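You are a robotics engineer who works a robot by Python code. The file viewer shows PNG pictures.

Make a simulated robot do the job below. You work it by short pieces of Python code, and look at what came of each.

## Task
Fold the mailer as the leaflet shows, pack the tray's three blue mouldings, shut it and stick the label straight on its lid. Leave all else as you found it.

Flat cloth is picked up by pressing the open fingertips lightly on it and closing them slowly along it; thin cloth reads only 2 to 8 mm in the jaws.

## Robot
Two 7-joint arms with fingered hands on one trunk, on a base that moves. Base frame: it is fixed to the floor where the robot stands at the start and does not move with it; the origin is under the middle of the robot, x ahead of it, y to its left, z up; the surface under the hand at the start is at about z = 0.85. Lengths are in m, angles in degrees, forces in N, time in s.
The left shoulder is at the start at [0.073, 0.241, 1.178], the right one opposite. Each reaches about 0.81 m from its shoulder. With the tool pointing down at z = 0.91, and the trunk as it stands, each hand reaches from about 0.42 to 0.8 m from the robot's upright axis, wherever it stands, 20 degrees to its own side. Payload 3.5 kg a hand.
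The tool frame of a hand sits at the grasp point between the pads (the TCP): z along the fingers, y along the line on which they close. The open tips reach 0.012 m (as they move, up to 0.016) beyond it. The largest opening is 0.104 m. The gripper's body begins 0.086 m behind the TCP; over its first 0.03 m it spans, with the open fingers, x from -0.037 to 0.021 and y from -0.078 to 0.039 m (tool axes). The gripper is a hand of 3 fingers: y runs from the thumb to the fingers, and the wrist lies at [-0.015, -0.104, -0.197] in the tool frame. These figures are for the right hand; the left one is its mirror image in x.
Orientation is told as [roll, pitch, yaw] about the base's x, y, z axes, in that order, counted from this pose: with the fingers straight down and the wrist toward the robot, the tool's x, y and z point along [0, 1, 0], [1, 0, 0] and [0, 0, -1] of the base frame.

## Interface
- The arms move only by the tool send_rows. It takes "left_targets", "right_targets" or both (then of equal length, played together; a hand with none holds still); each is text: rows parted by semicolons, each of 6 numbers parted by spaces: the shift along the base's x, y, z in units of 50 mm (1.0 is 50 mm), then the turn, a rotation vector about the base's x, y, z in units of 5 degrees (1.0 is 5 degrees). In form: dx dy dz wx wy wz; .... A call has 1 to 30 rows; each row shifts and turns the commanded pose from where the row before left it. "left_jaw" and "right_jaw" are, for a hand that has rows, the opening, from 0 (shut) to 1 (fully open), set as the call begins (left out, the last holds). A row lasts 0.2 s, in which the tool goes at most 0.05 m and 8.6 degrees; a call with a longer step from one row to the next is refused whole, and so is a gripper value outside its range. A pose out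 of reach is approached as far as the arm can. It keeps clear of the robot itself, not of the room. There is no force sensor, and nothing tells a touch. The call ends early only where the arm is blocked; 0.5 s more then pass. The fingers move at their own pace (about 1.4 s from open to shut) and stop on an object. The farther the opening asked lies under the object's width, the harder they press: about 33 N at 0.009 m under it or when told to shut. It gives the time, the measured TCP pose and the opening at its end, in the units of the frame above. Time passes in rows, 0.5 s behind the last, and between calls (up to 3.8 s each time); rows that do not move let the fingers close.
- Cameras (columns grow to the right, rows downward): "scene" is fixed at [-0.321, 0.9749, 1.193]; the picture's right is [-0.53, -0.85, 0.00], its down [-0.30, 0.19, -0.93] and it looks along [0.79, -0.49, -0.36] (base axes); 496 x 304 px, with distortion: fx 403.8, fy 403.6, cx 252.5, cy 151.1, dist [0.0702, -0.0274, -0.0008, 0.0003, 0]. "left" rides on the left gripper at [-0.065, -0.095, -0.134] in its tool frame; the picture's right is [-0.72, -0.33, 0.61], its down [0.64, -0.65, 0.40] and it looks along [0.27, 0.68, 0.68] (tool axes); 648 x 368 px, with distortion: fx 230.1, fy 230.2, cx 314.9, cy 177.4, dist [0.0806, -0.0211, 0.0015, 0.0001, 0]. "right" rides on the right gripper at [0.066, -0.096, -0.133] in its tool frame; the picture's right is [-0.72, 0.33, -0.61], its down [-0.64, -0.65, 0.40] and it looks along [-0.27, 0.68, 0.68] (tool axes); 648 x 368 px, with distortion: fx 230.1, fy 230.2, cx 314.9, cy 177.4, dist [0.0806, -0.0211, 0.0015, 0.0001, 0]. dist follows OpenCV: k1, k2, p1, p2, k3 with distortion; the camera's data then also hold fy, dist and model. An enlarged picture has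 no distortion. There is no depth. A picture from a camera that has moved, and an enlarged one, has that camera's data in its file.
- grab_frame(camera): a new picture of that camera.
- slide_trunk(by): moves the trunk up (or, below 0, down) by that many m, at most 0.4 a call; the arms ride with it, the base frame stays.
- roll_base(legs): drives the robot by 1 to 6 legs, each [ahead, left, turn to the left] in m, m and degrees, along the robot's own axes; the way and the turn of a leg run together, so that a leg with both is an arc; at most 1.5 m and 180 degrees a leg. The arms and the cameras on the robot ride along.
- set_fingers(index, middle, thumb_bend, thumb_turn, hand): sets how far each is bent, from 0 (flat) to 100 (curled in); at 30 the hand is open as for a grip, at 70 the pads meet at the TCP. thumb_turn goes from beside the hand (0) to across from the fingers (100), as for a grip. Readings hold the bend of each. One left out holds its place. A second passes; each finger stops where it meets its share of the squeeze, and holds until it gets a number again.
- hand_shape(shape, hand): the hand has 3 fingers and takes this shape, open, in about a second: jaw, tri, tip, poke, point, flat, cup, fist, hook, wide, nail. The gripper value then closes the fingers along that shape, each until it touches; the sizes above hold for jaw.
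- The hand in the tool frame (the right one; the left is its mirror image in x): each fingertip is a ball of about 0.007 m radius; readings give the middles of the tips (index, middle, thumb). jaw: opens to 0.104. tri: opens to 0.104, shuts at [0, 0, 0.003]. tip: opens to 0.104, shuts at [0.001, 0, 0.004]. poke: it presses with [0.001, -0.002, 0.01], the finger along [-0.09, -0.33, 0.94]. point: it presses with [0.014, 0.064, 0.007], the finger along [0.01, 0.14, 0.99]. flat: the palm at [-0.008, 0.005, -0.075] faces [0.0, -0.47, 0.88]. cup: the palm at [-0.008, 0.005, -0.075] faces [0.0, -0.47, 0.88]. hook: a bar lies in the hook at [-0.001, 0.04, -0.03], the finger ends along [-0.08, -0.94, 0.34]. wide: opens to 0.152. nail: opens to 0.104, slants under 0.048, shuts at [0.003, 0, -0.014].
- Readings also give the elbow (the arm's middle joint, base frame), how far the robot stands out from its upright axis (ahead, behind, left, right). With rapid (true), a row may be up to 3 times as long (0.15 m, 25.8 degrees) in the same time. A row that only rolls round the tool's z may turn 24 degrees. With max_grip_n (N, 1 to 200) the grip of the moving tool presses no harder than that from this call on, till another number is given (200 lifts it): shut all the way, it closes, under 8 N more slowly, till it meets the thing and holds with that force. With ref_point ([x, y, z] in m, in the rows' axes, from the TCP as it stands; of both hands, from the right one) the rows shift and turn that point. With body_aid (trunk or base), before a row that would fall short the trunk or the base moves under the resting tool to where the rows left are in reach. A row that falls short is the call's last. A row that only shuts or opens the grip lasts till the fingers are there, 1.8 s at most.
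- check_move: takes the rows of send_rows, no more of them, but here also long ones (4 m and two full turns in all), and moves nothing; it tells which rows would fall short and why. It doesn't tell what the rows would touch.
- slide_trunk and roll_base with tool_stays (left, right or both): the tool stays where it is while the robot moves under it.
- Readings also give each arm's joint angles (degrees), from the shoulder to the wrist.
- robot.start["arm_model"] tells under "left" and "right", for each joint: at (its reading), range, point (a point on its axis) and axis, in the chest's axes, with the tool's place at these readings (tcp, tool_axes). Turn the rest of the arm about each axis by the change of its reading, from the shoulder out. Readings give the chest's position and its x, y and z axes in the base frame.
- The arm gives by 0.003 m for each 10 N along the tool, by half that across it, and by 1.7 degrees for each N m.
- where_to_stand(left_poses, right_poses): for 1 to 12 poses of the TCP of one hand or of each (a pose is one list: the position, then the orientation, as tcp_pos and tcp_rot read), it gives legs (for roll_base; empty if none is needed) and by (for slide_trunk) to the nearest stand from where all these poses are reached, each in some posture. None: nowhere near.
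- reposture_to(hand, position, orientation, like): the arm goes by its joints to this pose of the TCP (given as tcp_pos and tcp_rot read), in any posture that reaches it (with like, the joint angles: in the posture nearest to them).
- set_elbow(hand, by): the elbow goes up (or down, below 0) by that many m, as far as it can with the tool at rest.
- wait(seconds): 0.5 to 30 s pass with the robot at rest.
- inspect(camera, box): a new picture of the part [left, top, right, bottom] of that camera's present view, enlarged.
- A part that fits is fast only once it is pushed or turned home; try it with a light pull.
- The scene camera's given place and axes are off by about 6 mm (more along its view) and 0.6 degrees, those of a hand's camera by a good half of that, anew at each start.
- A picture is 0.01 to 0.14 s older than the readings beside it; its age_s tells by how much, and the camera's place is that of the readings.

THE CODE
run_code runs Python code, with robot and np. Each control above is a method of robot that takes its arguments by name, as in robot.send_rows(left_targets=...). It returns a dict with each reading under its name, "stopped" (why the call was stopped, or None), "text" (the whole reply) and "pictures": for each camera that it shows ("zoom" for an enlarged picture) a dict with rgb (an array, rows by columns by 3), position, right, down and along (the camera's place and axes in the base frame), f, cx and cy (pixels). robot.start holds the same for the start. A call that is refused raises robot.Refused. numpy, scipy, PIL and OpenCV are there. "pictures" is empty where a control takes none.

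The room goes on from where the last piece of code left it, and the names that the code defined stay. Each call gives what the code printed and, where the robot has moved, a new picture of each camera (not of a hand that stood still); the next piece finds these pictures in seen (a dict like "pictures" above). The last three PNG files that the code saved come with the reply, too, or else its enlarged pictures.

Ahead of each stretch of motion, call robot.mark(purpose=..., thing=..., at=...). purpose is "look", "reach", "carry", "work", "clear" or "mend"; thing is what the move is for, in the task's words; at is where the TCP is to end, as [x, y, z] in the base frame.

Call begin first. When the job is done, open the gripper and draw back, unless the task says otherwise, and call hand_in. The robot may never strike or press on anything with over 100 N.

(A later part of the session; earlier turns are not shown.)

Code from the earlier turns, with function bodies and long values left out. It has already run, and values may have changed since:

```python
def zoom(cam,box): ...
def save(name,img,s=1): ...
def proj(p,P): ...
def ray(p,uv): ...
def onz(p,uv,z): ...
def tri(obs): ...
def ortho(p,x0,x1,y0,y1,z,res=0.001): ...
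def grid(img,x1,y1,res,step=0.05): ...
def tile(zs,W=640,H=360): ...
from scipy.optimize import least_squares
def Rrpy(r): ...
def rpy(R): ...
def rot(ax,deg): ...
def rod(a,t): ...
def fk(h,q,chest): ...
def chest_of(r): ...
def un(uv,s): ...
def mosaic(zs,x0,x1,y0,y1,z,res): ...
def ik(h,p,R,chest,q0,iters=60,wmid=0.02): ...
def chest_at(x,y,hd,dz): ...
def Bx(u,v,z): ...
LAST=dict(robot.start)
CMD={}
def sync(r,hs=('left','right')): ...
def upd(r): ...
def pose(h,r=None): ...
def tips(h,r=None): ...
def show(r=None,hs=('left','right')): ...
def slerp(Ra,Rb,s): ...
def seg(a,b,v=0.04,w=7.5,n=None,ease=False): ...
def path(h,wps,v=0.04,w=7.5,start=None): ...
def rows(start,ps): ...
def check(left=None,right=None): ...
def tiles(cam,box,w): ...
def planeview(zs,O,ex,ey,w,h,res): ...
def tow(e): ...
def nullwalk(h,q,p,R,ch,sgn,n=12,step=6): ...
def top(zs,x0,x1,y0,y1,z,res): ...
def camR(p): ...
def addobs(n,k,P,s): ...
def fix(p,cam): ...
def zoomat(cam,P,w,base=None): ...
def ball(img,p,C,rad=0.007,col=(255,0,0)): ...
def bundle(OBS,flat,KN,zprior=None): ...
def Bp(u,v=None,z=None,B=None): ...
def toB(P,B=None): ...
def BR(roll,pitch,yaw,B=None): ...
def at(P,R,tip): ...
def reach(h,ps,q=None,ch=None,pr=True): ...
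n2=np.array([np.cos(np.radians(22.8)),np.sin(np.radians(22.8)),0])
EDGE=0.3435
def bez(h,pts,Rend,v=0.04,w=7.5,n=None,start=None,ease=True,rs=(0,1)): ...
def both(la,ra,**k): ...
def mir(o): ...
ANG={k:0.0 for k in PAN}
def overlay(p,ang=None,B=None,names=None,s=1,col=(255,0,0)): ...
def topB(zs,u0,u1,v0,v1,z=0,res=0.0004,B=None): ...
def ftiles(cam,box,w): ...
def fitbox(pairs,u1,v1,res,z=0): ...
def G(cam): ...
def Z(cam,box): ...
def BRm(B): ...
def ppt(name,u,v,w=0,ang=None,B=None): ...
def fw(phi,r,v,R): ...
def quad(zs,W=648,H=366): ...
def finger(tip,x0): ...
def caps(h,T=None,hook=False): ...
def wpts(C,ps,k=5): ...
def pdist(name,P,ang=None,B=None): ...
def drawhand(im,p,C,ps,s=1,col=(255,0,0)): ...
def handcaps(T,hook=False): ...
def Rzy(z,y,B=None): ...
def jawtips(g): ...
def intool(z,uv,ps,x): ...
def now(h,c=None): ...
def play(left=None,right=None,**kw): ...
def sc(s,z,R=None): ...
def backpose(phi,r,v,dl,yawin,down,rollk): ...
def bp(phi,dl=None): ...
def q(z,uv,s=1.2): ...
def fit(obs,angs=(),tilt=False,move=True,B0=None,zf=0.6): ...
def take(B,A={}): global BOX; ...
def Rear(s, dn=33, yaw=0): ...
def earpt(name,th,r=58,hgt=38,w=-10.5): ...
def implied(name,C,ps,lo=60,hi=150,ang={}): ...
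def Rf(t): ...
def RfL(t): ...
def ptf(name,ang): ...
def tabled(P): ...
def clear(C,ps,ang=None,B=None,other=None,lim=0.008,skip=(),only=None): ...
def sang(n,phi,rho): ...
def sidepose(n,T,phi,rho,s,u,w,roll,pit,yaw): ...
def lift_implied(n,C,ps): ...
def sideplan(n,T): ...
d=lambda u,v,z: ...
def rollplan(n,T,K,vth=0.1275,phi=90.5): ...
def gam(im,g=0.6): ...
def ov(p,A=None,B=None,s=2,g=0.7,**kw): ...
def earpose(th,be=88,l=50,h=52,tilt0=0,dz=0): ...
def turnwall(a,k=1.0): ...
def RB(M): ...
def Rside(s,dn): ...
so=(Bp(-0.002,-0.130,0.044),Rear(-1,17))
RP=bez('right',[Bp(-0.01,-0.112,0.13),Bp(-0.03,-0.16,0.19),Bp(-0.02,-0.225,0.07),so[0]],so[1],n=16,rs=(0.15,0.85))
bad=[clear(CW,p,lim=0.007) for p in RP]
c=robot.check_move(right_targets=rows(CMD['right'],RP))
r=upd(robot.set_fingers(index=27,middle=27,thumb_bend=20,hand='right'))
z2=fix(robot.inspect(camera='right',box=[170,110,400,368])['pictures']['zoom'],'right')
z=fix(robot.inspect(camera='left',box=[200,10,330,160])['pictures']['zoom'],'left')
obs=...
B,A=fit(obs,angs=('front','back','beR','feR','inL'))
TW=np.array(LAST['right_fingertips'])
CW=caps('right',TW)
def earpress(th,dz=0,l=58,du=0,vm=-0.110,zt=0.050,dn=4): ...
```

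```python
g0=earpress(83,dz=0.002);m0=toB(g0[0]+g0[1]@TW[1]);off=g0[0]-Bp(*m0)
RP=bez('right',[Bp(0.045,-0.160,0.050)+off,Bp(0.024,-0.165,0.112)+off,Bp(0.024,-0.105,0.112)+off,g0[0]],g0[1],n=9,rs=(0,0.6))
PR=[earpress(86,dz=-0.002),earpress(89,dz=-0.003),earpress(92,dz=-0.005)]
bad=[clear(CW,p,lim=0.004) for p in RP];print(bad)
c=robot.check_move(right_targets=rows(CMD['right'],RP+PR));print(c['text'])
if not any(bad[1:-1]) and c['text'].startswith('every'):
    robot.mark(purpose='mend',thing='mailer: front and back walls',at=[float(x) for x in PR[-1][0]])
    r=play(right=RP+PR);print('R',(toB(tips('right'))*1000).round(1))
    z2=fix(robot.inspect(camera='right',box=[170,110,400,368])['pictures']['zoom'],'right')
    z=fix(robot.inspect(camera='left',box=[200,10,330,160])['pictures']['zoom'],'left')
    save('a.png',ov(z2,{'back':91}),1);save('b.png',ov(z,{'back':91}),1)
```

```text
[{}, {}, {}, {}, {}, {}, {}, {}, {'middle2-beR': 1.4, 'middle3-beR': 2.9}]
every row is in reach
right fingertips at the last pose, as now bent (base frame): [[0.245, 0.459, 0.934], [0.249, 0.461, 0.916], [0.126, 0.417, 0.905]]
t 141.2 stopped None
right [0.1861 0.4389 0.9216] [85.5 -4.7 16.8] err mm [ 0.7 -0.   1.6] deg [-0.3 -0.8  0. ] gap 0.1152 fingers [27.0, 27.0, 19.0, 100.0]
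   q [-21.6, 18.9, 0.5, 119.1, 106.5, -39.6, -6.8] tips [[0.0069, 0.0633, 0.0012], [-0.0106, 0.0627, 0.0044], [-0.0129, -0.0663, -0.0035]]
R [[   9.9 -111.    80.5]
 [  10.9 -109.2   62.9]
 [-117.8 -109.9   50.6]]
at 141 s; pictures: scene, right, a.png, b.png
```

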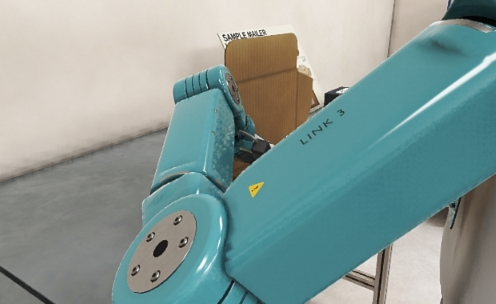

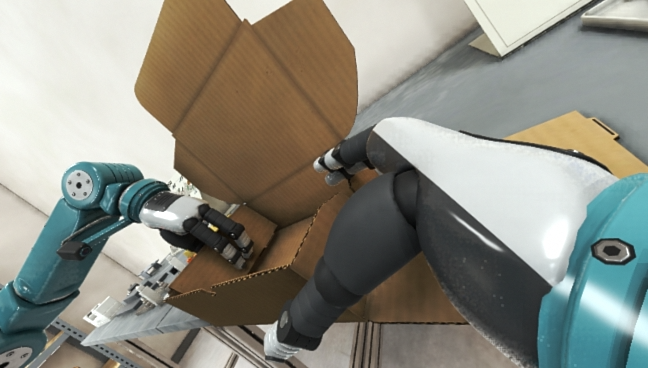

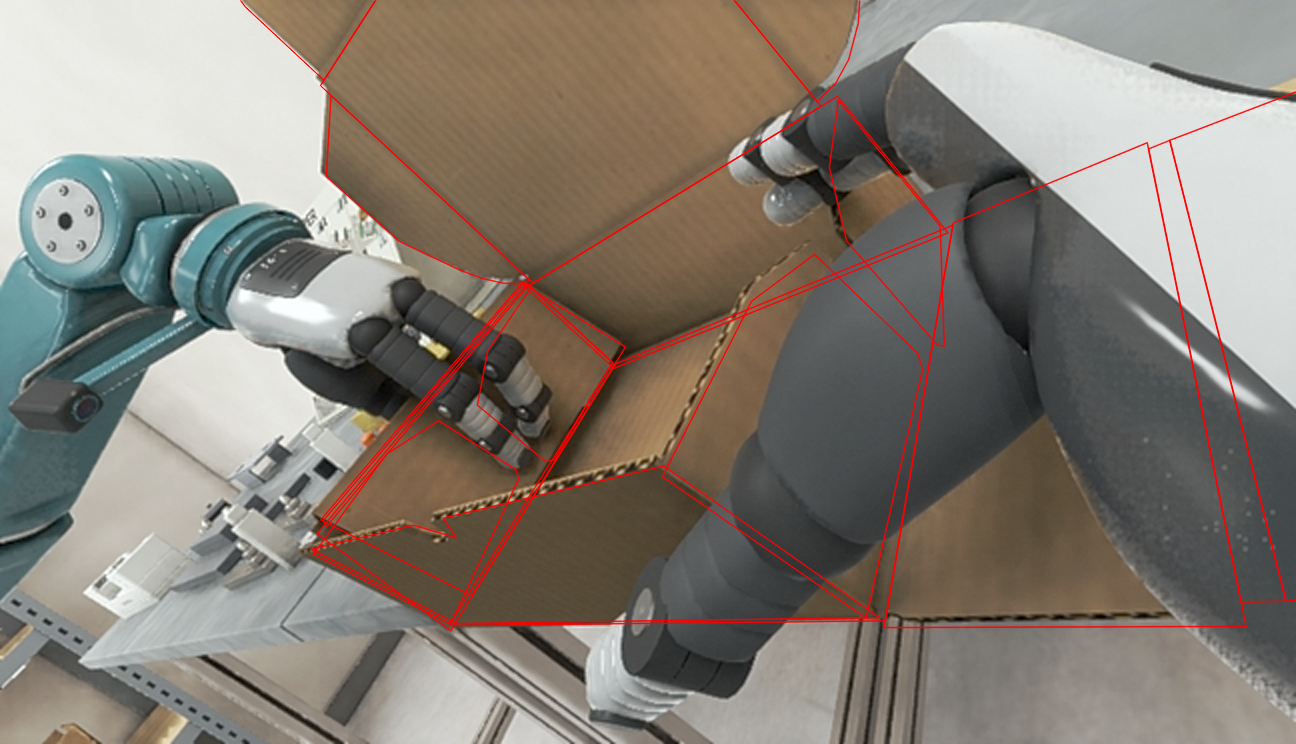

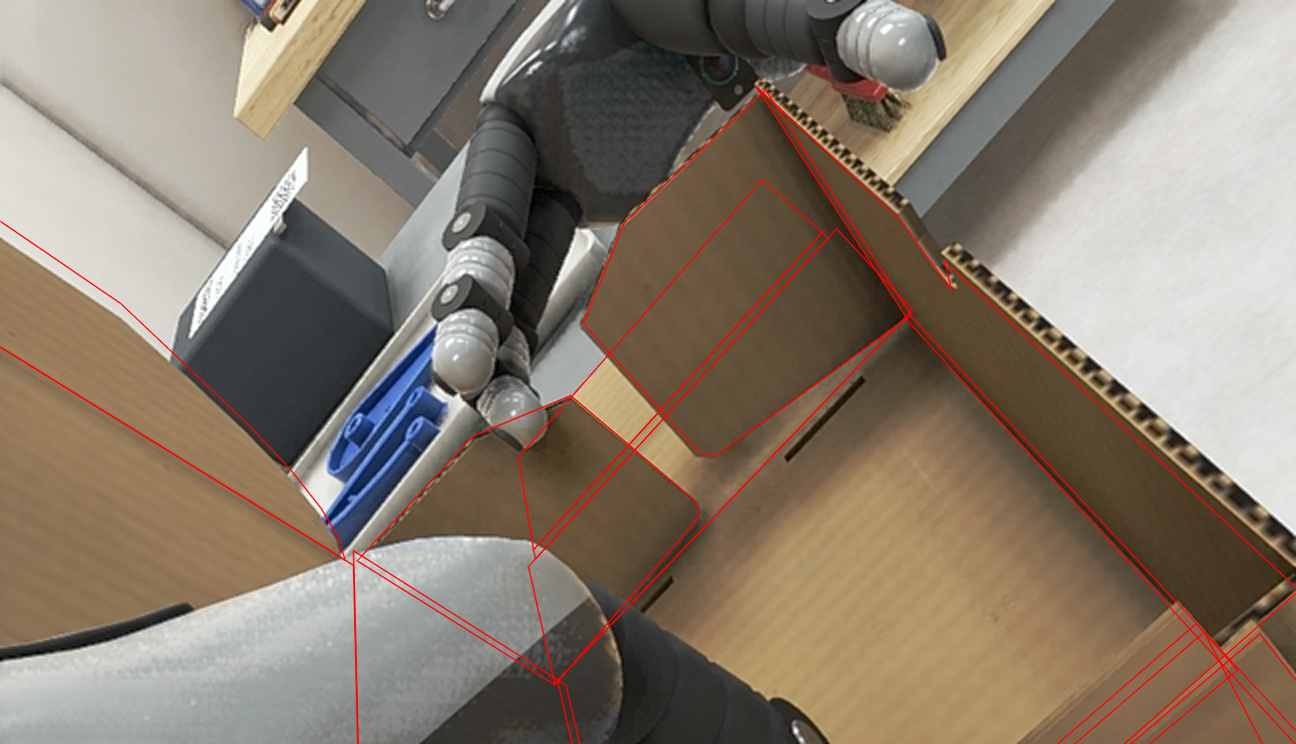

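```python
ANG['back']=91
robot.mark(purpose='mend',thing='mailer: front and back walls',at=[float(x) for x in CMD['right'][0]])
r=upd(robot.set_fingers(index=50,middle=50,hand='left')); show(r,('left',))
r=upd(robot.set_fingers(thumb_bend=54,hand='right')); show(r)
print('R',(toB(tips('right'))*1000).round(1));print('L',(toB(tips('left'))*1000).round(1))
z2=fix(robot.inspect(camera='right',box=[150,110,400,368])['pictures']['zoom'],'right')
z=fix(robot.inspect(camera='left',box=[200,10,480,310])['pictures']['zoom'],'left')
save('a.png',ov(z2,{'front':89}),1);save('b.png',ov(z,{'front':89}),1)
```

```text
t 142.7 stopped None
left [0.1508 0.6583 0.8852] [ -0.3   0.6 -69.5] err mm [ 1.7  0.6 -1.9] deg [ 0.5  0.5 -0.1] gap 0.0254 fingers [58.0, 50.0, 62.0, 100.0]
   q [44.0, 37.7, -47.3, 112.0, 75.8, -77.3, -36.8] tips [[-0.0074, 0.0212, 0.0058], [0.0108, 0.0308, 0.0061], [-0.0001, -0.0178, 0.0029]]
t 144.2 stopped None
left [0.151  0.6583 0.885 ] [ -0.3   0.6 -69.5] err mm [ 1.9  0.6 -2.1] deg [ 0.5  0.5 -0.1] gap 0.0359 fingers [48.0, 50.0, 62.0, 100.0]
   q [44.0, 37.7, -47.3, 112.0, 75.8, -77.2, -36.9] tips [[-0.0075, 0.033, 0.0063], [0.0104, 0.0312, 0.0057], [-0.0006, -0.0179, 0.0017]]
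right [0.1876 0.4396 0.9234] [85.5 -4.1 16.8] err mm [2.2 0.7 3.4] deg [-0.5 -0.2  0.1] gap 0.0794 fingers [27.0, 27.0, 47.0, 100.0]
   q [-21.5, 19.2, 0.2, 119.1, 106.1, -39.3, -5.9] tips [[0.0069, 0.0633, 0.0012], [-0.0109, 0.0633, 0.0027], [-0.0039, -0.0309, 0.0019]]
R [[  11.7 -110.9   81.7]
 [  13.  -110.8   63.9]
 [ -81.4 -105.7   64.2]]
L [[-17.5  76.   25.4]
 [  0.3  77.9  25.9]
 [-11.  126.9  30.5]]
at 144 s; pictures: scene, right, left, a.png, b.png
```

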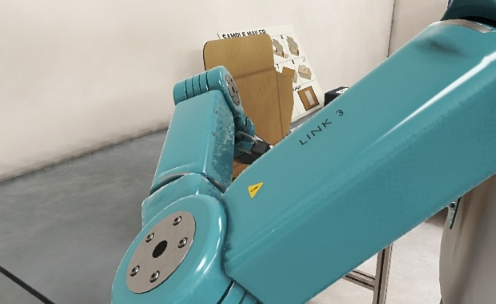

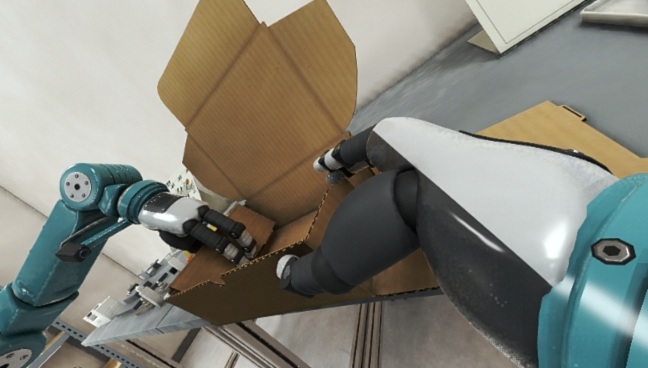

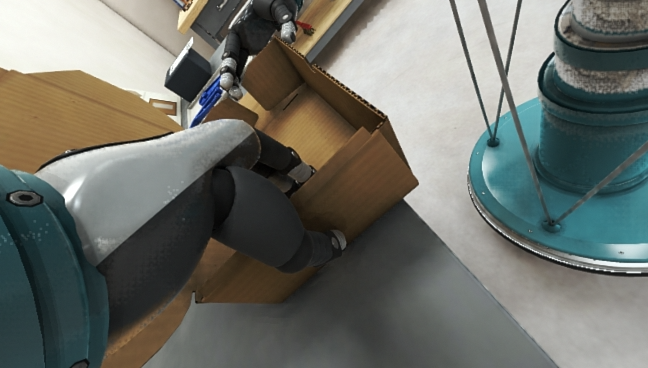

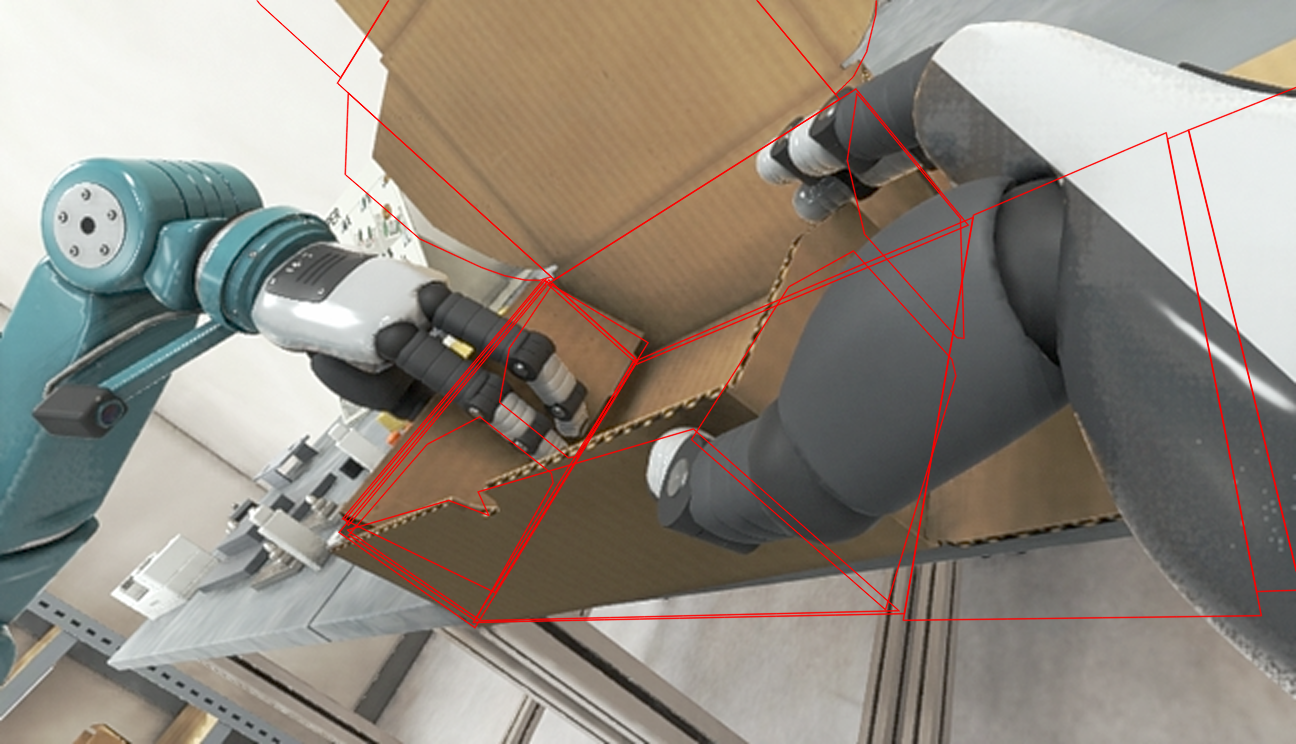

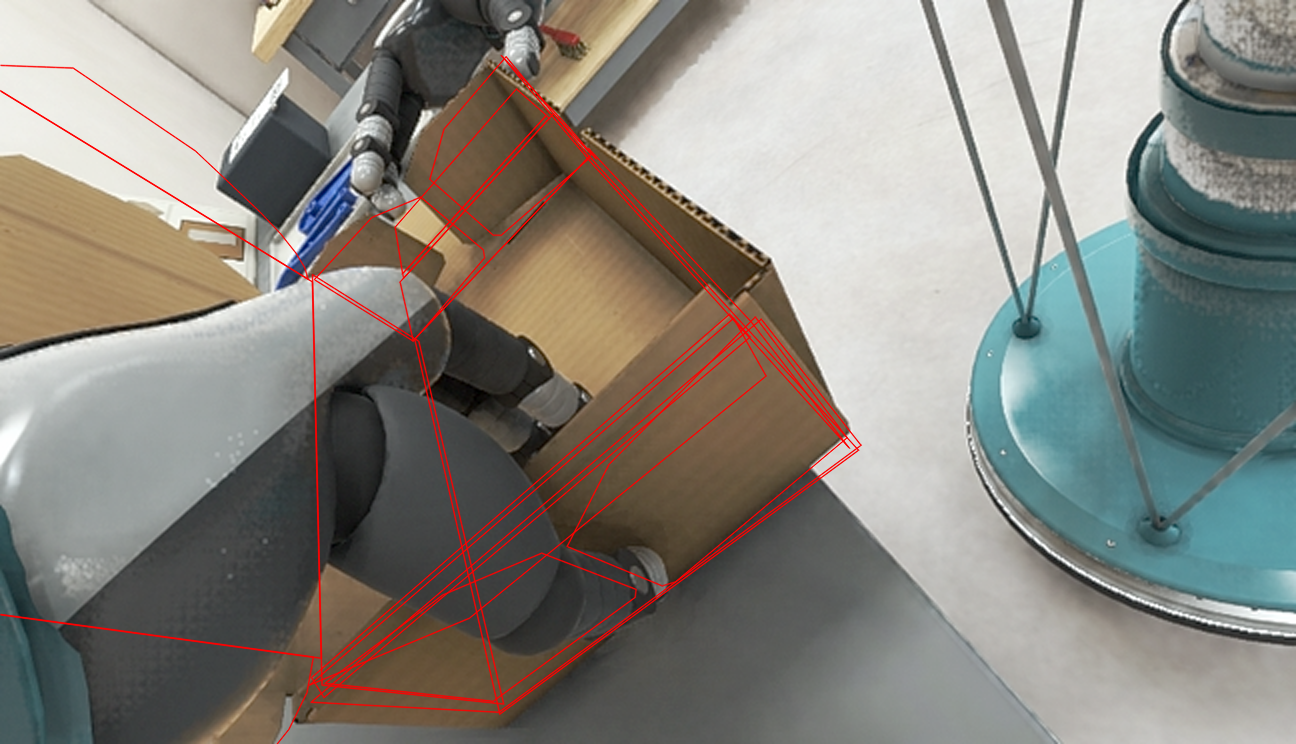

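```python
save('a.png',gam(z2['rgb'],0.7),2)
z3=fix(robot.inspect(camera='left',box=[200,10,330,160])['pictures']['zoom'],'left');save('b.png',gam(z3['rgb'],0.7),2)
z4=fix(robot.inspect(camera='left',box=[170,100,440,330])['pictures']['zoom'],'left');save('c.png',gam(z4['rgb'],0.7),2)
```

```text
at 144 s; pictures: a.png, b.png, c.png
```

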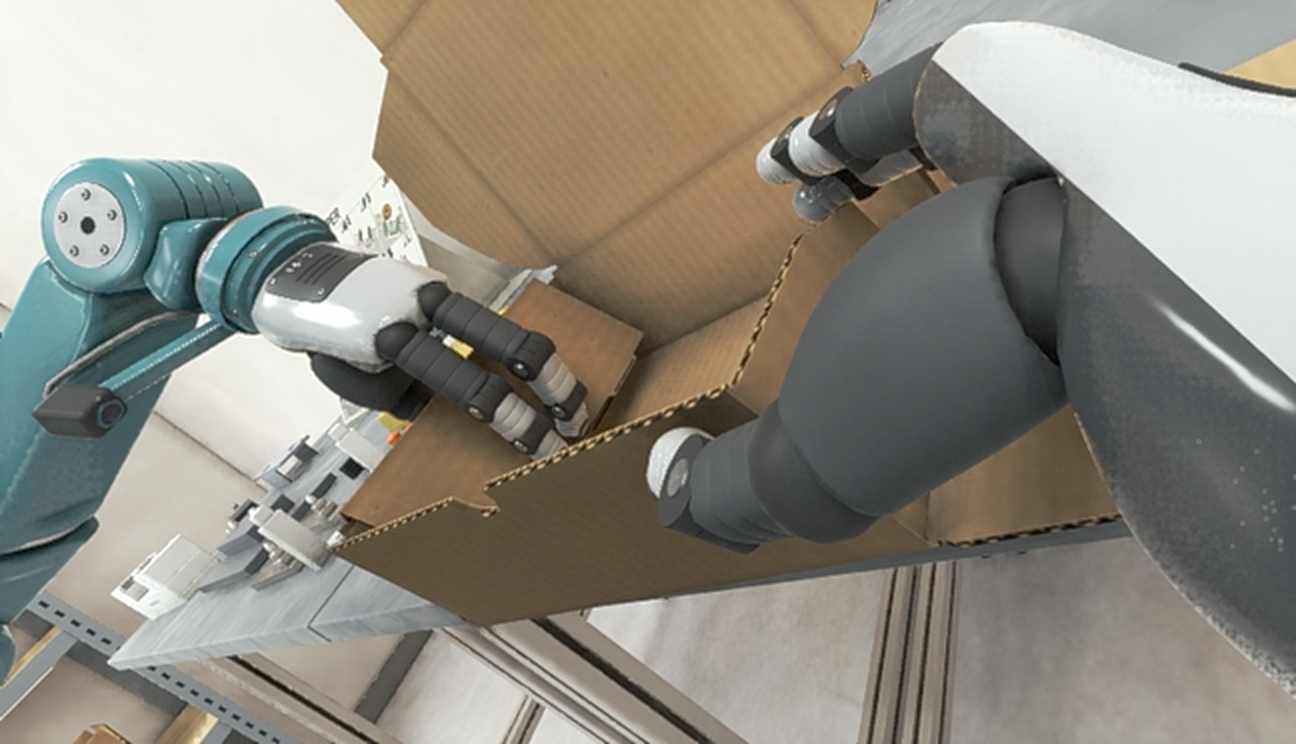

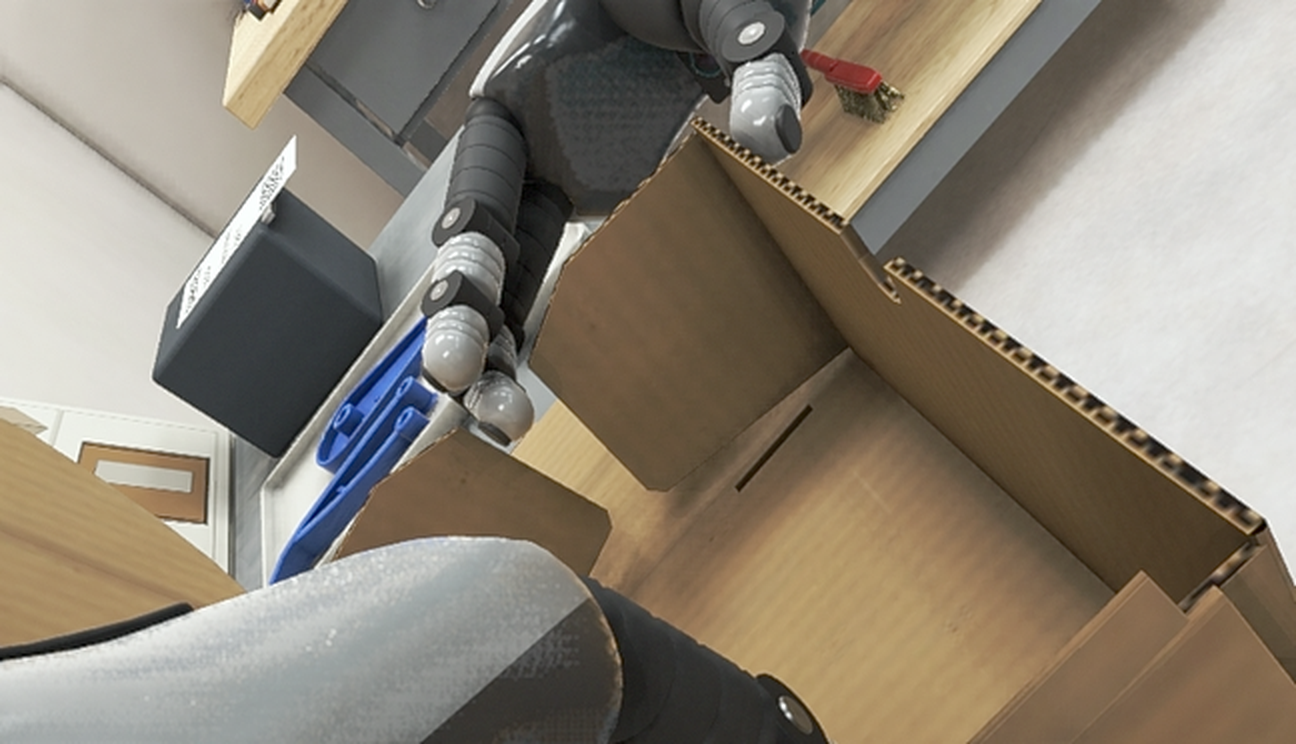

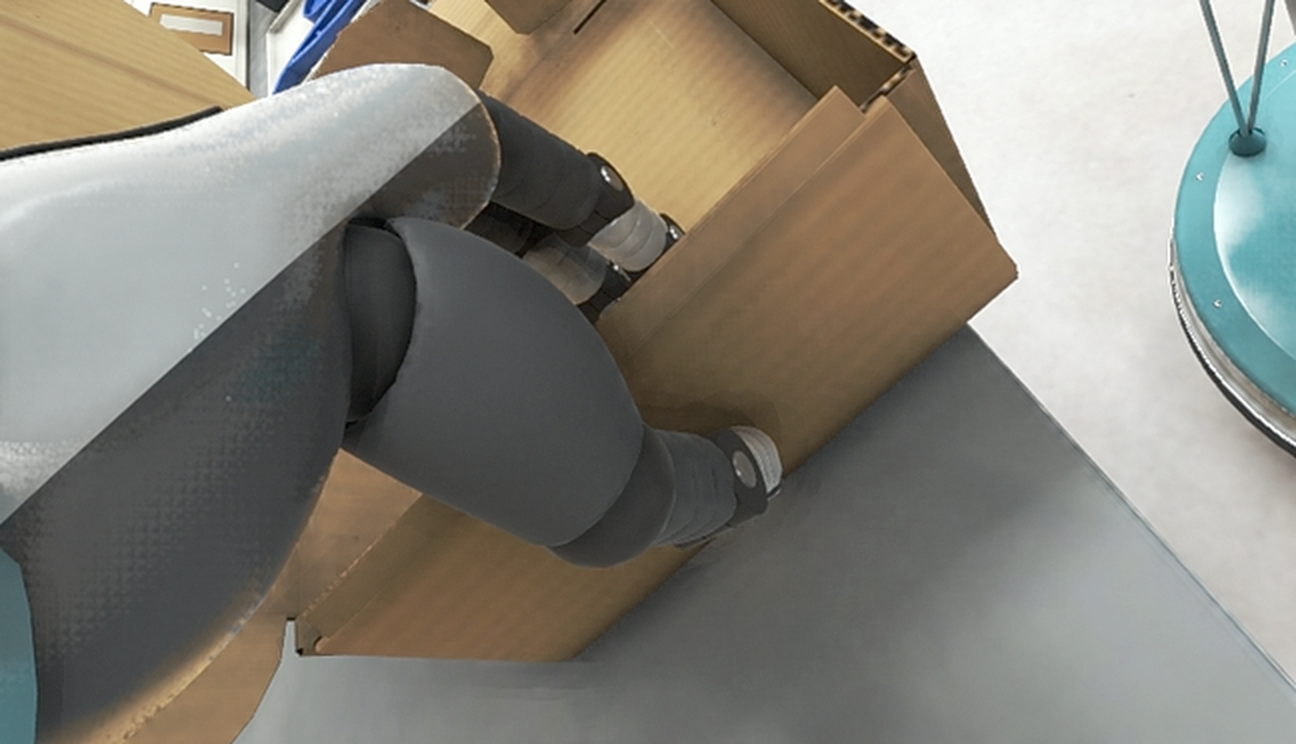

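```python
obs=[(z2,un((733,386),2),'front',(-148.5,-115.5,-3)),(z2,un((333,551),2),'front',(-148.5,115.5,-3)),(z2,un((484,624),2),'outL',(-78,118.5,-3)),(z2,un((645,333),2),'inL',(70.7,269,-3)),(z2,un((860,60),2),'back',(149.5,-115.5,0)),(z2,un((383,62),2),'lid',(298.7,107.5,0)),
(z3,un((466,427),2),'beR',(131.5,-187.3,0)),(z3,un((609,512),2),'beR',(84,-187.3,0)),(z3,un((530,366),2),'feR',(-131.3,-187.3,0)),(z3,un((699,117),2),'front',(-148.5,-115.5,-3)),(z3,un((739,490),2),'base',(-24.7,-112,0)),(z3,un((810,406),2),'base',(-56.3,-112,0)),(z3,un((1142,572),2),'brL',(-74,198.5,-3)),(z3,un((1265,522),2),'front',(-148.5,115.5,-3)),
(z4,un((1017,273),2),'outL',(-78,118.5,-3)),(z4,un((572,661),2),'outL',(78,118.5,-3)),(z4,un((300,655),2),'back',(149.5,115.5,-3)),(z4,un((891,102),2),'outL',(-78,192,-3)),(z4,un((325,650),2),'outL',(78,192,-3))]
B,A=fit(obs,angs=('front','back','beR','feR','inL','brL','outL'))
take(B,A)
print('R',(toB(tips('right'))*1000).round(1));print('L',(toB(tips('left'))*1000).round(1))
print('edge u at v=+-118',[round((EDGE-n2[:2]@Bp(0,v,0)[:2])/(n2[:2]@(Bp(1,0,0)-Bp(0,0,0))[:2])*1000,1) for v in (0.118,-0.118,-0.269)])
```

```text
res [2.  0.8 3.2 0.2 1.3 0.4 1.1 0.2 0.1 1.3 1.1 0.4 0.6 1.1 0.8 0.8 0.8 0.4 0.6]
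C [0.2058 0.5597 0.8535] th 24.3 pi 0.0 ro -0.0 {'front': 83.6, 'back': 82.4, 'beR': 75.6, 'feR': 80.2, 'inL': 110.8, 'brL': 40.9, 'outL': 89.3}
R [[  -3.7 -108.4   81.7]
 [  -2.4 -108.5   63.9]
 [ -96.1  -96.4   64.2]]
L [[-19.   80.1  25.4]
 [ -1.   80.6  25.9]
 [ -8.7 130.3  30.5]]
edge u at v=+-118 [np.float64(-60.0), np.float64(-66.3), np.float64(-70.3)]
at 144 s; pictures: none, as the robot has not moved
```

```python
TW=np.array([[0.0069,0.0633,0.0012],[-0.0109,0.0633,0.0035],[-0.0128,-0.0656,-0.0033]]);CW=caps('right',TW)
def earpress(th,dz=0,l=40,vm=-0.114,zt=0.052,dn=2):
    h=71-l*3/46.5
    c=toB(ppt('beR',76.5+h,-(115.5+l),-1.5,{'back':th}));sl=np.radians(th-90+3.7)
    m=np.array([c[0]-0.0075*np.sin(sl),vm,c[2]+0.0075*np.cos(sl)+dz])
    def mk(x): return at(Bp(*m),rot([0,0,1],x[1])@rot(Bp(0,1,0)-Bp(0,0,0),x[0])@Rear(-1,dn),TW[1])
    def f(x):
        p,R=mk(x);q=toB(p+R@TW[2]);return [(q[2]-zt)*1000,(q[1]-(vm+0.003))*1000]
    return mk(least_squares(f,[0,0]).x)
for th,dz in ((82.4,0),(87,0),(91.7,-0.009)):
    p=earpress(th,dz);print(th,(toB(p[0]+TW@p[1].T)*1000).round(1).tolist(),rpy(p[1]).round(0),clear(CW,p,{'back':th},lim=0.012))
```

```text
82.4 [[44.0, -115.4, 96.4], [47.7, -114.0, 78.9], [-78.6, -111.0, 52.0]] [ 88. -11.  20.] {'thumb2-front': 7.4, 'thumb3-front': -5.4, 'thumb2-feR': 2.6, 'thumb3-feR': -7.8, 'middle2-beR': -1.4, 'middle3-beR': 0.2}
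87 [[38.0, -115.4, 93.9], [41.3, -114.0, 76.4], [-85.4, -111.0, 52.0]] [ 88. -10.  20.] {'thumb2-front': 5.9, 'thumb3-front': -7.1, 'thumb2-feR': 3.8, 'thumb3-feR': -6.3, 'middle2-beR': -1.3, 'middle3-beR': 0.3}
91.7 [[33.4, -115.6, 82.0], [35.0, -114.0, 64.2], [-93.4, -111.0, 52.0]] [88. -5. 20.] {'thumb2-front': 6.3, 'thumb3-front': 0.2, 'thumb2-feR': 5.3, 'thumb3-feR': 1.2, 'index2-beR': 8.9, 'index3-beR': 9.8, 'middle2-beR': -7.4, 'middle3-beR': -7.3}
at 144 s; pictures: none, as the robot has not moved
```

```python
def earpress(th,dz=0,l=42,vt=-0.131,zt=0.052,dn=2,past=0.012):
    h=71-l*3/46.5
    c=toB(ppt('beR',76.5+h,-(115.5+l),-1.5,{'back':th}));sl=np.radians(th-90+3.7)
    m=np.array([c[0]-0.0075*np.sin(sl),c[1],c[2]+0.0075*np.cos(sl)+dz]);cp=TW[1]+[0,0.001,-past]
    def mk(x): return at(Bp(*m),rot([0,0,1],x[1])@rot(Bp(0,1,0)-Bp(0,0,0),x[0])@Rear(-1,dn),cp)
    def f(x):
        p,R=mk(x);q=toB(p+R@TW[2]);return [(q[2]-zt)*1000,(q[1]-vt)*1000]
    return mk(least_squares(f,[0,0]).x)
g0=earpress(82.4,dz=0.003,zt=0.056)
RP=bez('right',[CMD['right'][0]+[0,0,0.022]-0.015*(Bp(0,1,0)-Bp(0,0,0)),g0[0]+[0,0,0.03]-0.018*(Bp(0,1,0)-Bp(0,0,0)),g0[0]],g0[1],n=6,rs=(0,0.7))
PR=[earpress(86,-0.002),earpress(90,-0.004),earpress(93,-0.009),earpress(93.5,-0.009,vt=-0.118),earpress(93.5,-0.009,vt=-0.107)]
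for p,th in zip(RP+PR,[82.4]*6+[86,90,91.7,91.7,91.7]): print((toB(p[0]+TW@p[1].T)*1000).round(0).tolist(),clear(CW,p,{'back':th},lim=0.005))
c=robot.check_move(right_targets=rows(CMD['right'],RP+PR));print(c['text'])
```

```text
[[-4.0, -112.0, 87.0], [-2.0, -111.0, 70.0], [-131.0, -105.0, 56.0]] {'middle2-feR': 2.9}
[[4.0, -117.0, 99.0], [6.0, -116.0, 82.0], [-122.0, -117.0, 65.0]] {}
[[17.0, -122.0, 110.0], [20.0, -120.0, 92.0], [-107.0, -129.0, 71.0]] {}
[[30.0, -122.0, 113.0], [34.0, -120.0, 96.0], [-92.0, -137.0, 70.0]] {}
[[39.0, -121.0, 108.0], [42.0, -119.0, 90.0], [-83.0, -136.0, 65.0]] {}
[[41.0, -116.0, 99.0], [44.0, -114.0, 81.0], [-82.0, -131.0, 56.0]] {'middle2-beR': 0.9, 'middle3-beR': 2.6}
[[36.0, -116.0, 92.0], [39.0, -114.0, 74.0], [-87.0, -131.0, 52.0]] {'middle2-beR': -3.9, 'middle3-beR': -2.3}
[[31.0, -116.0, 87.0], [33.0, -114.0, 70.0], [-93.0, -131.0, 52.0]] {'middle2-beR': -5.8, 'middle3-beR': -4.3}
[[28.0, -116.0, 80.0], [30.0, -114.0, 63.0], [-98.0, -131.0, 52.0]] {'middle2-beR': -8.2, 'middle3-beR': -7.3}
[[29.0, -116.0, 80.0], [30.0, -114.0, 62.0], [-99.0, -118.0, 52.0]] {'middle2-beR': -8.5, 'middle3-beR': -7.3}
[[30.0, -115.0, 80.0], [31.0, -114.0, 62.0], [-97.0, -107.0, 52.0]] {'thumb2-front': 4.6, 'thumb3-front': 3.2, 'thumb2-feR': 4.2, 'thumb3-feR': 4.3, 'middle2-beR': -8.6, 'middle3-beR': -7.3}
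every row is in reach
right fingertips at the last pose, as now bent (base frame): [[0.281, 0.467, 0.936], [0.283, 0.469, 0.918], [0.192, 0.438, 0.918]]
at 144 s; pictures: scene
```

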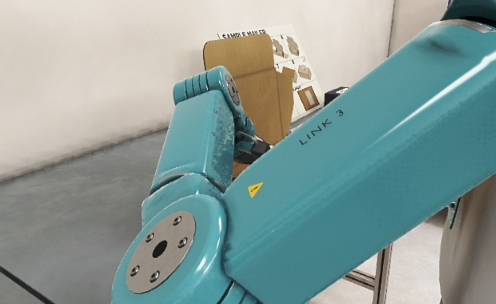

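```python
robot.mark(purpose='mend',thing='mailer: front and back walls',at=[float(x) for x in PR[-1][0]])
r=upd(robot.set_fingers(thumb_bend=20,hand='right'))
r=play(right=RP+PR);show(r,('left',));print('R',(toB(tips('right'))*1000).round(1));print('L',(toB(tips('left'))*1000).round(1))
z2=fix(robot.inspect(camera='right',box=[150,110,400,368])['pictures']['zoom'],'right')
z3=fix(robot.inspect(camera='left',box=[200,10,330,160])['pictures']['zoom'],'left')
save('a.png',ov(z2,{'back':91.5}),1);save('b.png',ov(z3,{'back':91.5}),1)
```

```text
t 147.8 stopped None
right [0.2211 0.4465 0.9285] [87.6 -5.6 18.4] err mm [-0.2  0.7  6.5] deg [ 0.2 -1.9  0.2] gap 0.1141 fingers [27.0, 27.0, 23.0, 100.0]
   q [-13.4, 19.5, -0.2, 112.7, 109.0, -42.4, -5.8] tips [[0.0069, 0.0633, 0.0012], [-0.0119, 0.0651, 0.0044], [-0.0134, -0.0651, -0.002]]
t 147.8 stopped None
left [0.1504 0.6583 0.885 ] [ -0.3   0.6 -69.5] err mm [ 1.3  0.6 -2.1] deg [ 0.5  0.5 -0.1] gap 0.029 fingers [54.0, 50.0, 62.0, 100.0]
   q [44.0, 37.7, -47.4, 111.9, 75.8, -77.2, -36.9] tips [[-0.0068, 0.0271, 0.0047], [0.0111, 0.0303, 0.0064], [-0.0002, -0.0164, 0.003]]
R [[  29.5 -114.4   88.5]
 [  33.3 -112.4   69.8]
 [ -96.1 -105.4   55.9]]
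L [[-18.5  86.1  27.1]
 [ -0.8  81.8  25.2]
 [ -9.  129.1  29.2]]
at 148 s; pictures: scene, right, left, a.png, b.png
```

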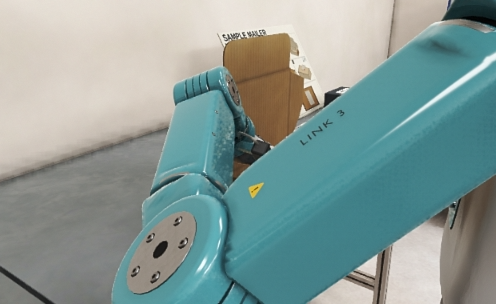

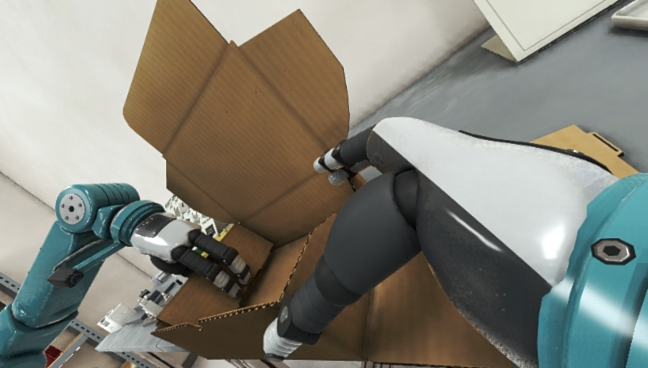

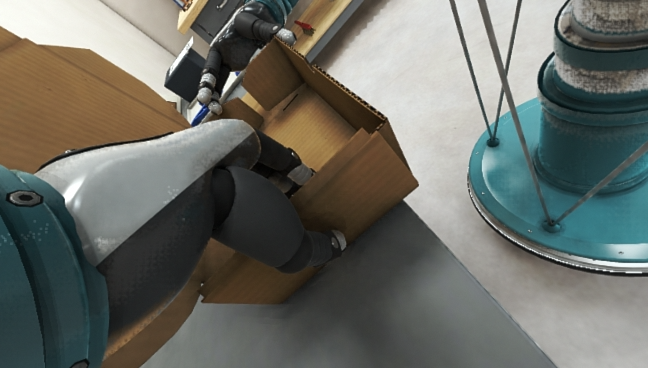

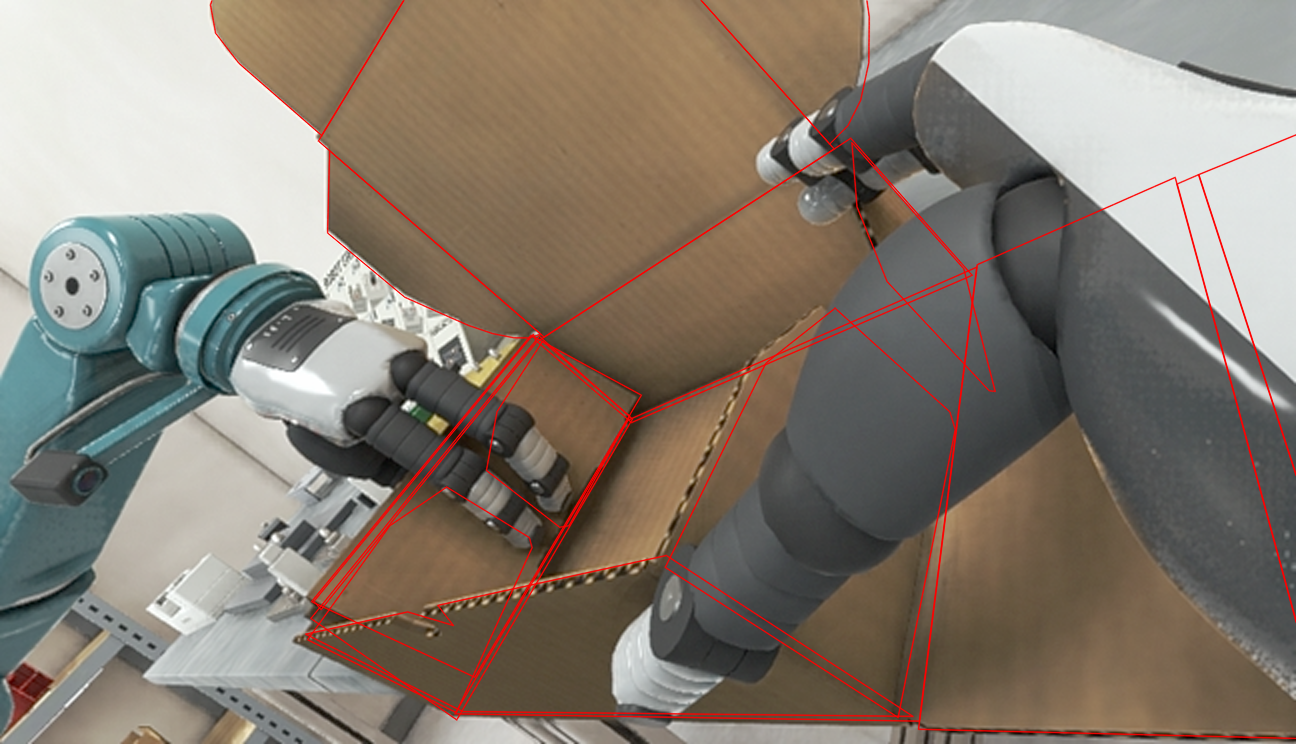

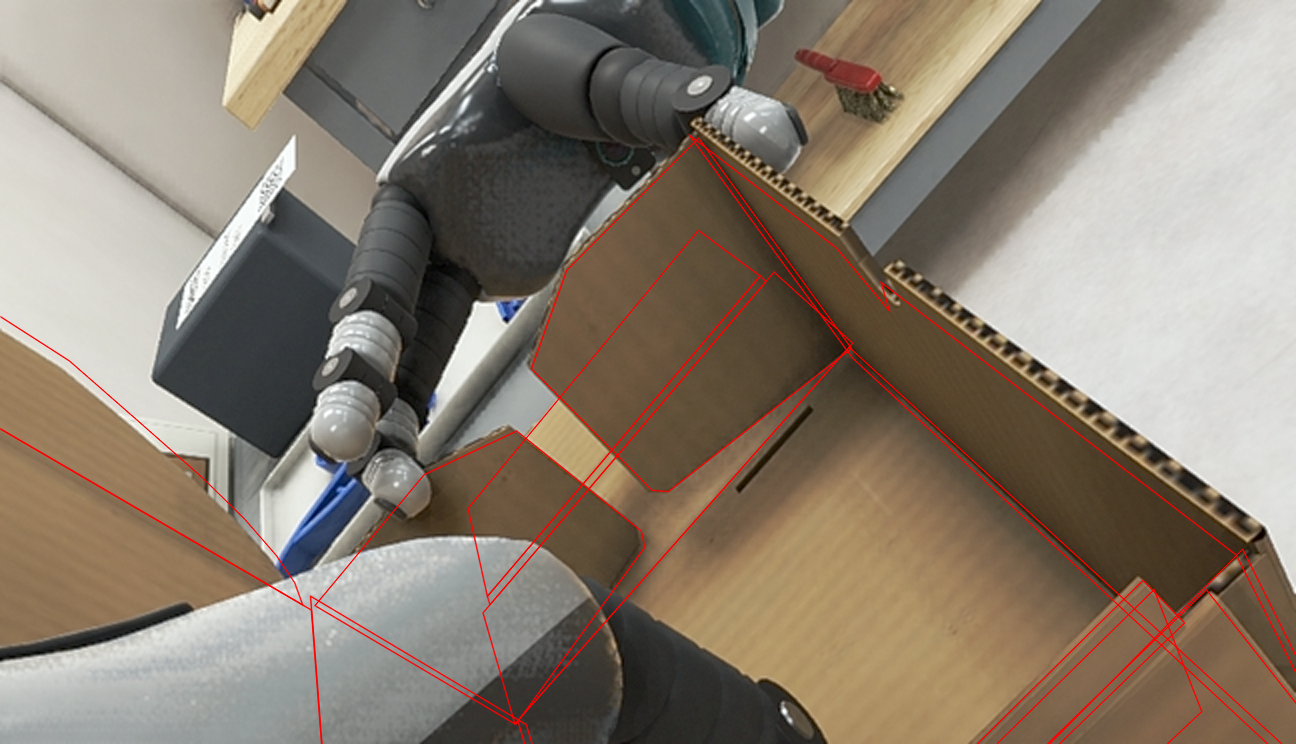

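```python
ANG['back']=91.5
r=upd(robot.set_fingers(thumb_bend=36,hand='right'));show(r);print('R',(toB(tips('right'))*1000).round(1));print('L',(toB(tips('left'))*1000).round(1))
z3=fix(robot.inspect(camera='left',box=[200,10,330,160])['pictures']['zoom'],'left')
za=fix(robot.inspect(camera='left',box=[350,100,430,170])['pictures']['zoom'],'left')
save('a.png',ov(za,{'front':89}),1);save('b.png',ov(z3,{'front':89}),1)
```

```text
t 149.3 stopped None
left [0.1503 0.6582 0.8854] [ -0.3   0.6 -69.5] err mm [ 1.2  0.5 -1.7] deg [ 0.5  0.5 -0.1] gap 0.0292 fingers [54.0, 50.0, 62.0, 100.0]
   q [44.0, 37.7, -47.3, 112.0, 75.8, -77.2, -36.9] tips [[-0.0068, 0.0271, 0.0047], [0.0111, 0.0303, 0.0064], [-0.0002, -0.0164, 0.003]]
right [0.2198 0.446  0.9283] [87.7 -5.3 18.7] err mm [-1.5  0.2  6.3] deg [ 0.2 -1.5  0.5] gap 0.0973 fingers [27.0, 26.0, 38.0, 98.0]
   q [-13.4, 19.5, -0.2, 112.5, 109.2, -42.7, -5.8] tips [[0.0069, 0.0633, 0.0012], [-0.0126, 0.0662, -0.0005], [-0.0019, -0.0489, 0.0027]]
R [[  28.2 -114.    88. ]
 [  32.6 -117.    68.9]
 [ -82.1 -102.    68.8]]
L [[-18.6  86.1  27.5]
 [ -1.   81.7  25.6]
 [ -9.1 129.   29.6]]
at 149 s; pictures: scene, right, a.png, b.png
```

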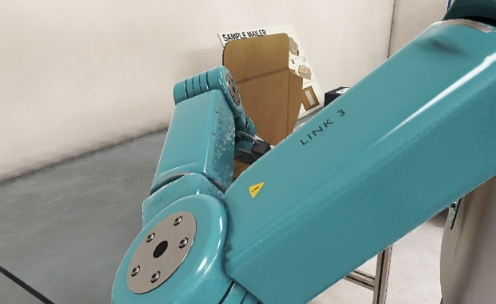

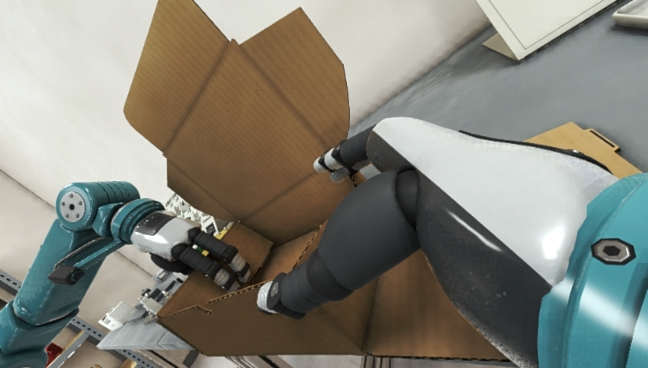

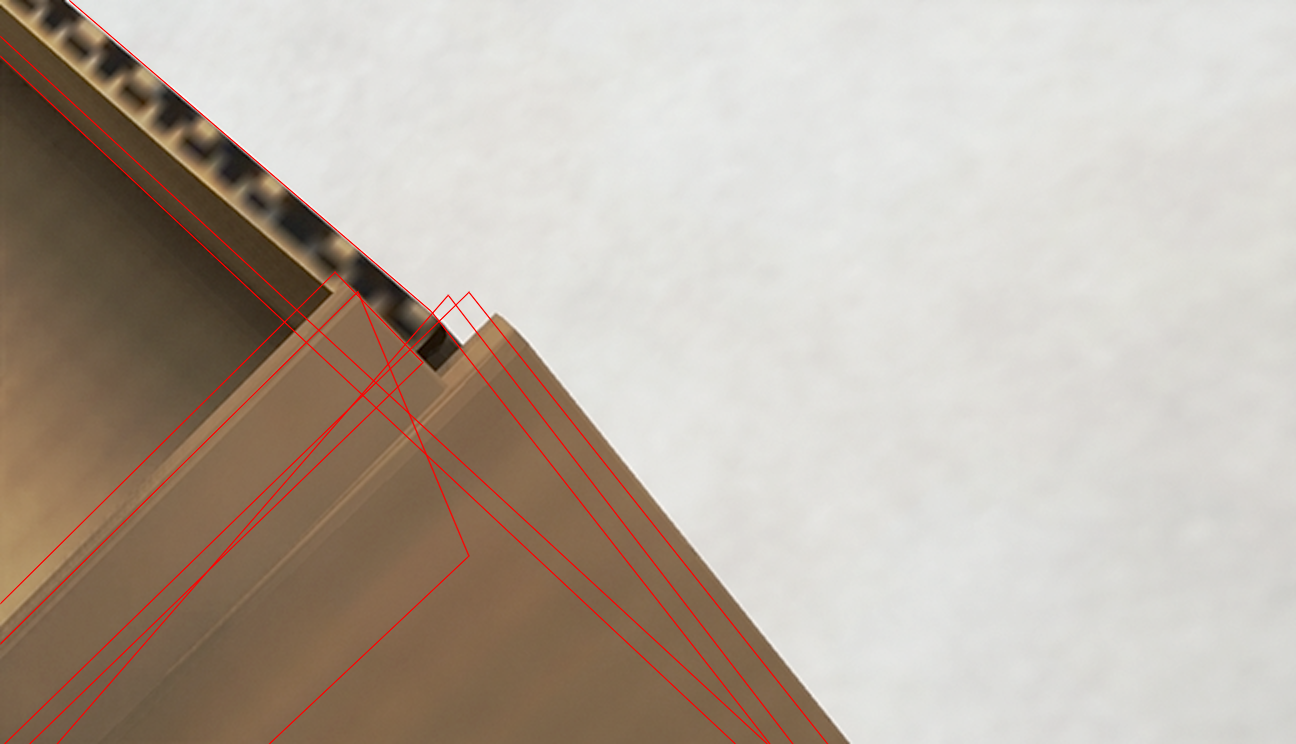

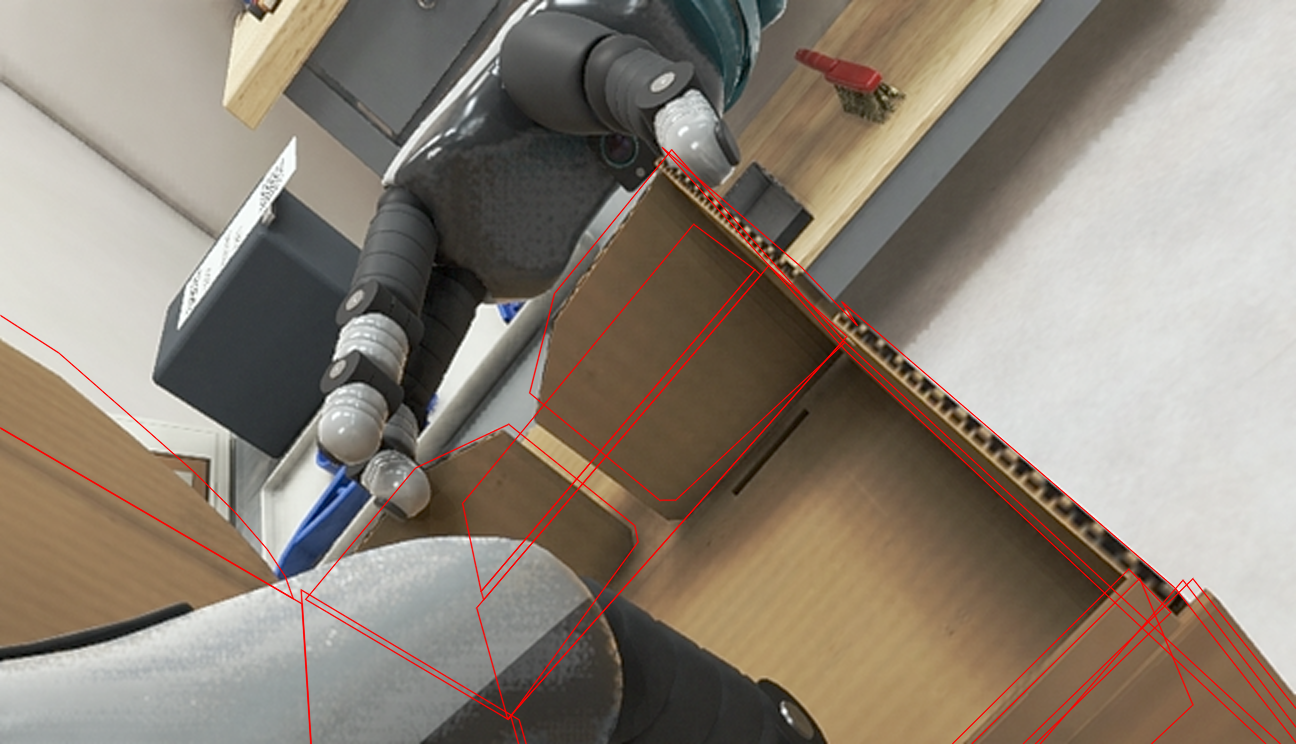

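```python
ANG['front']=90.5
robot.mark(purpose='work',thing='mailer: left inner panel',at=[float(x) for x in CMD['left'][0]])
r=upd(robot.set_fingers(index=74,middle=74,hand='left'));show(r,('left',));print('L',(toB(tips('left'))*1000).round(1))
z2=fix(robot.inspect(camera='right',box=[150,200,300,350])['pictures']['zoom'],'right')
za=fix(robot.inspect(camera='left',box=[330,90,440,200])['pictures']['zoom'],'left')
save('a.png',gam(za['rgb'],0.6),2);save('b.png',gam(z2['rgb'],0.6),2)
```

```text
t 151.3 stopped None
left [0.1504 0.6582 0.8852] [ -0.3   0.8 -69.7] err mm [ 1.3  0.5 -1.9] deg [ 0.6  0.6 -0.3] gap 0.0193 fingers [65.0, 73.0, 61.0, 100.0]
   q [44.1, 37.6, -47.4, 111.8, 76.0, -77.4, -37.1] tips [[-0.0064, 0.0121, 0.0052], [0.0118, 0.0034, -0.0024], [-0.0001, -0.0206, 0.0038]]
L [[-17.2 101.   26.9]
 [  1.6 108.3  34.5]
 [ -8.6 133.2  28.7]]
at 151 s; pictures: scene, right, left, a.png, b.png
```

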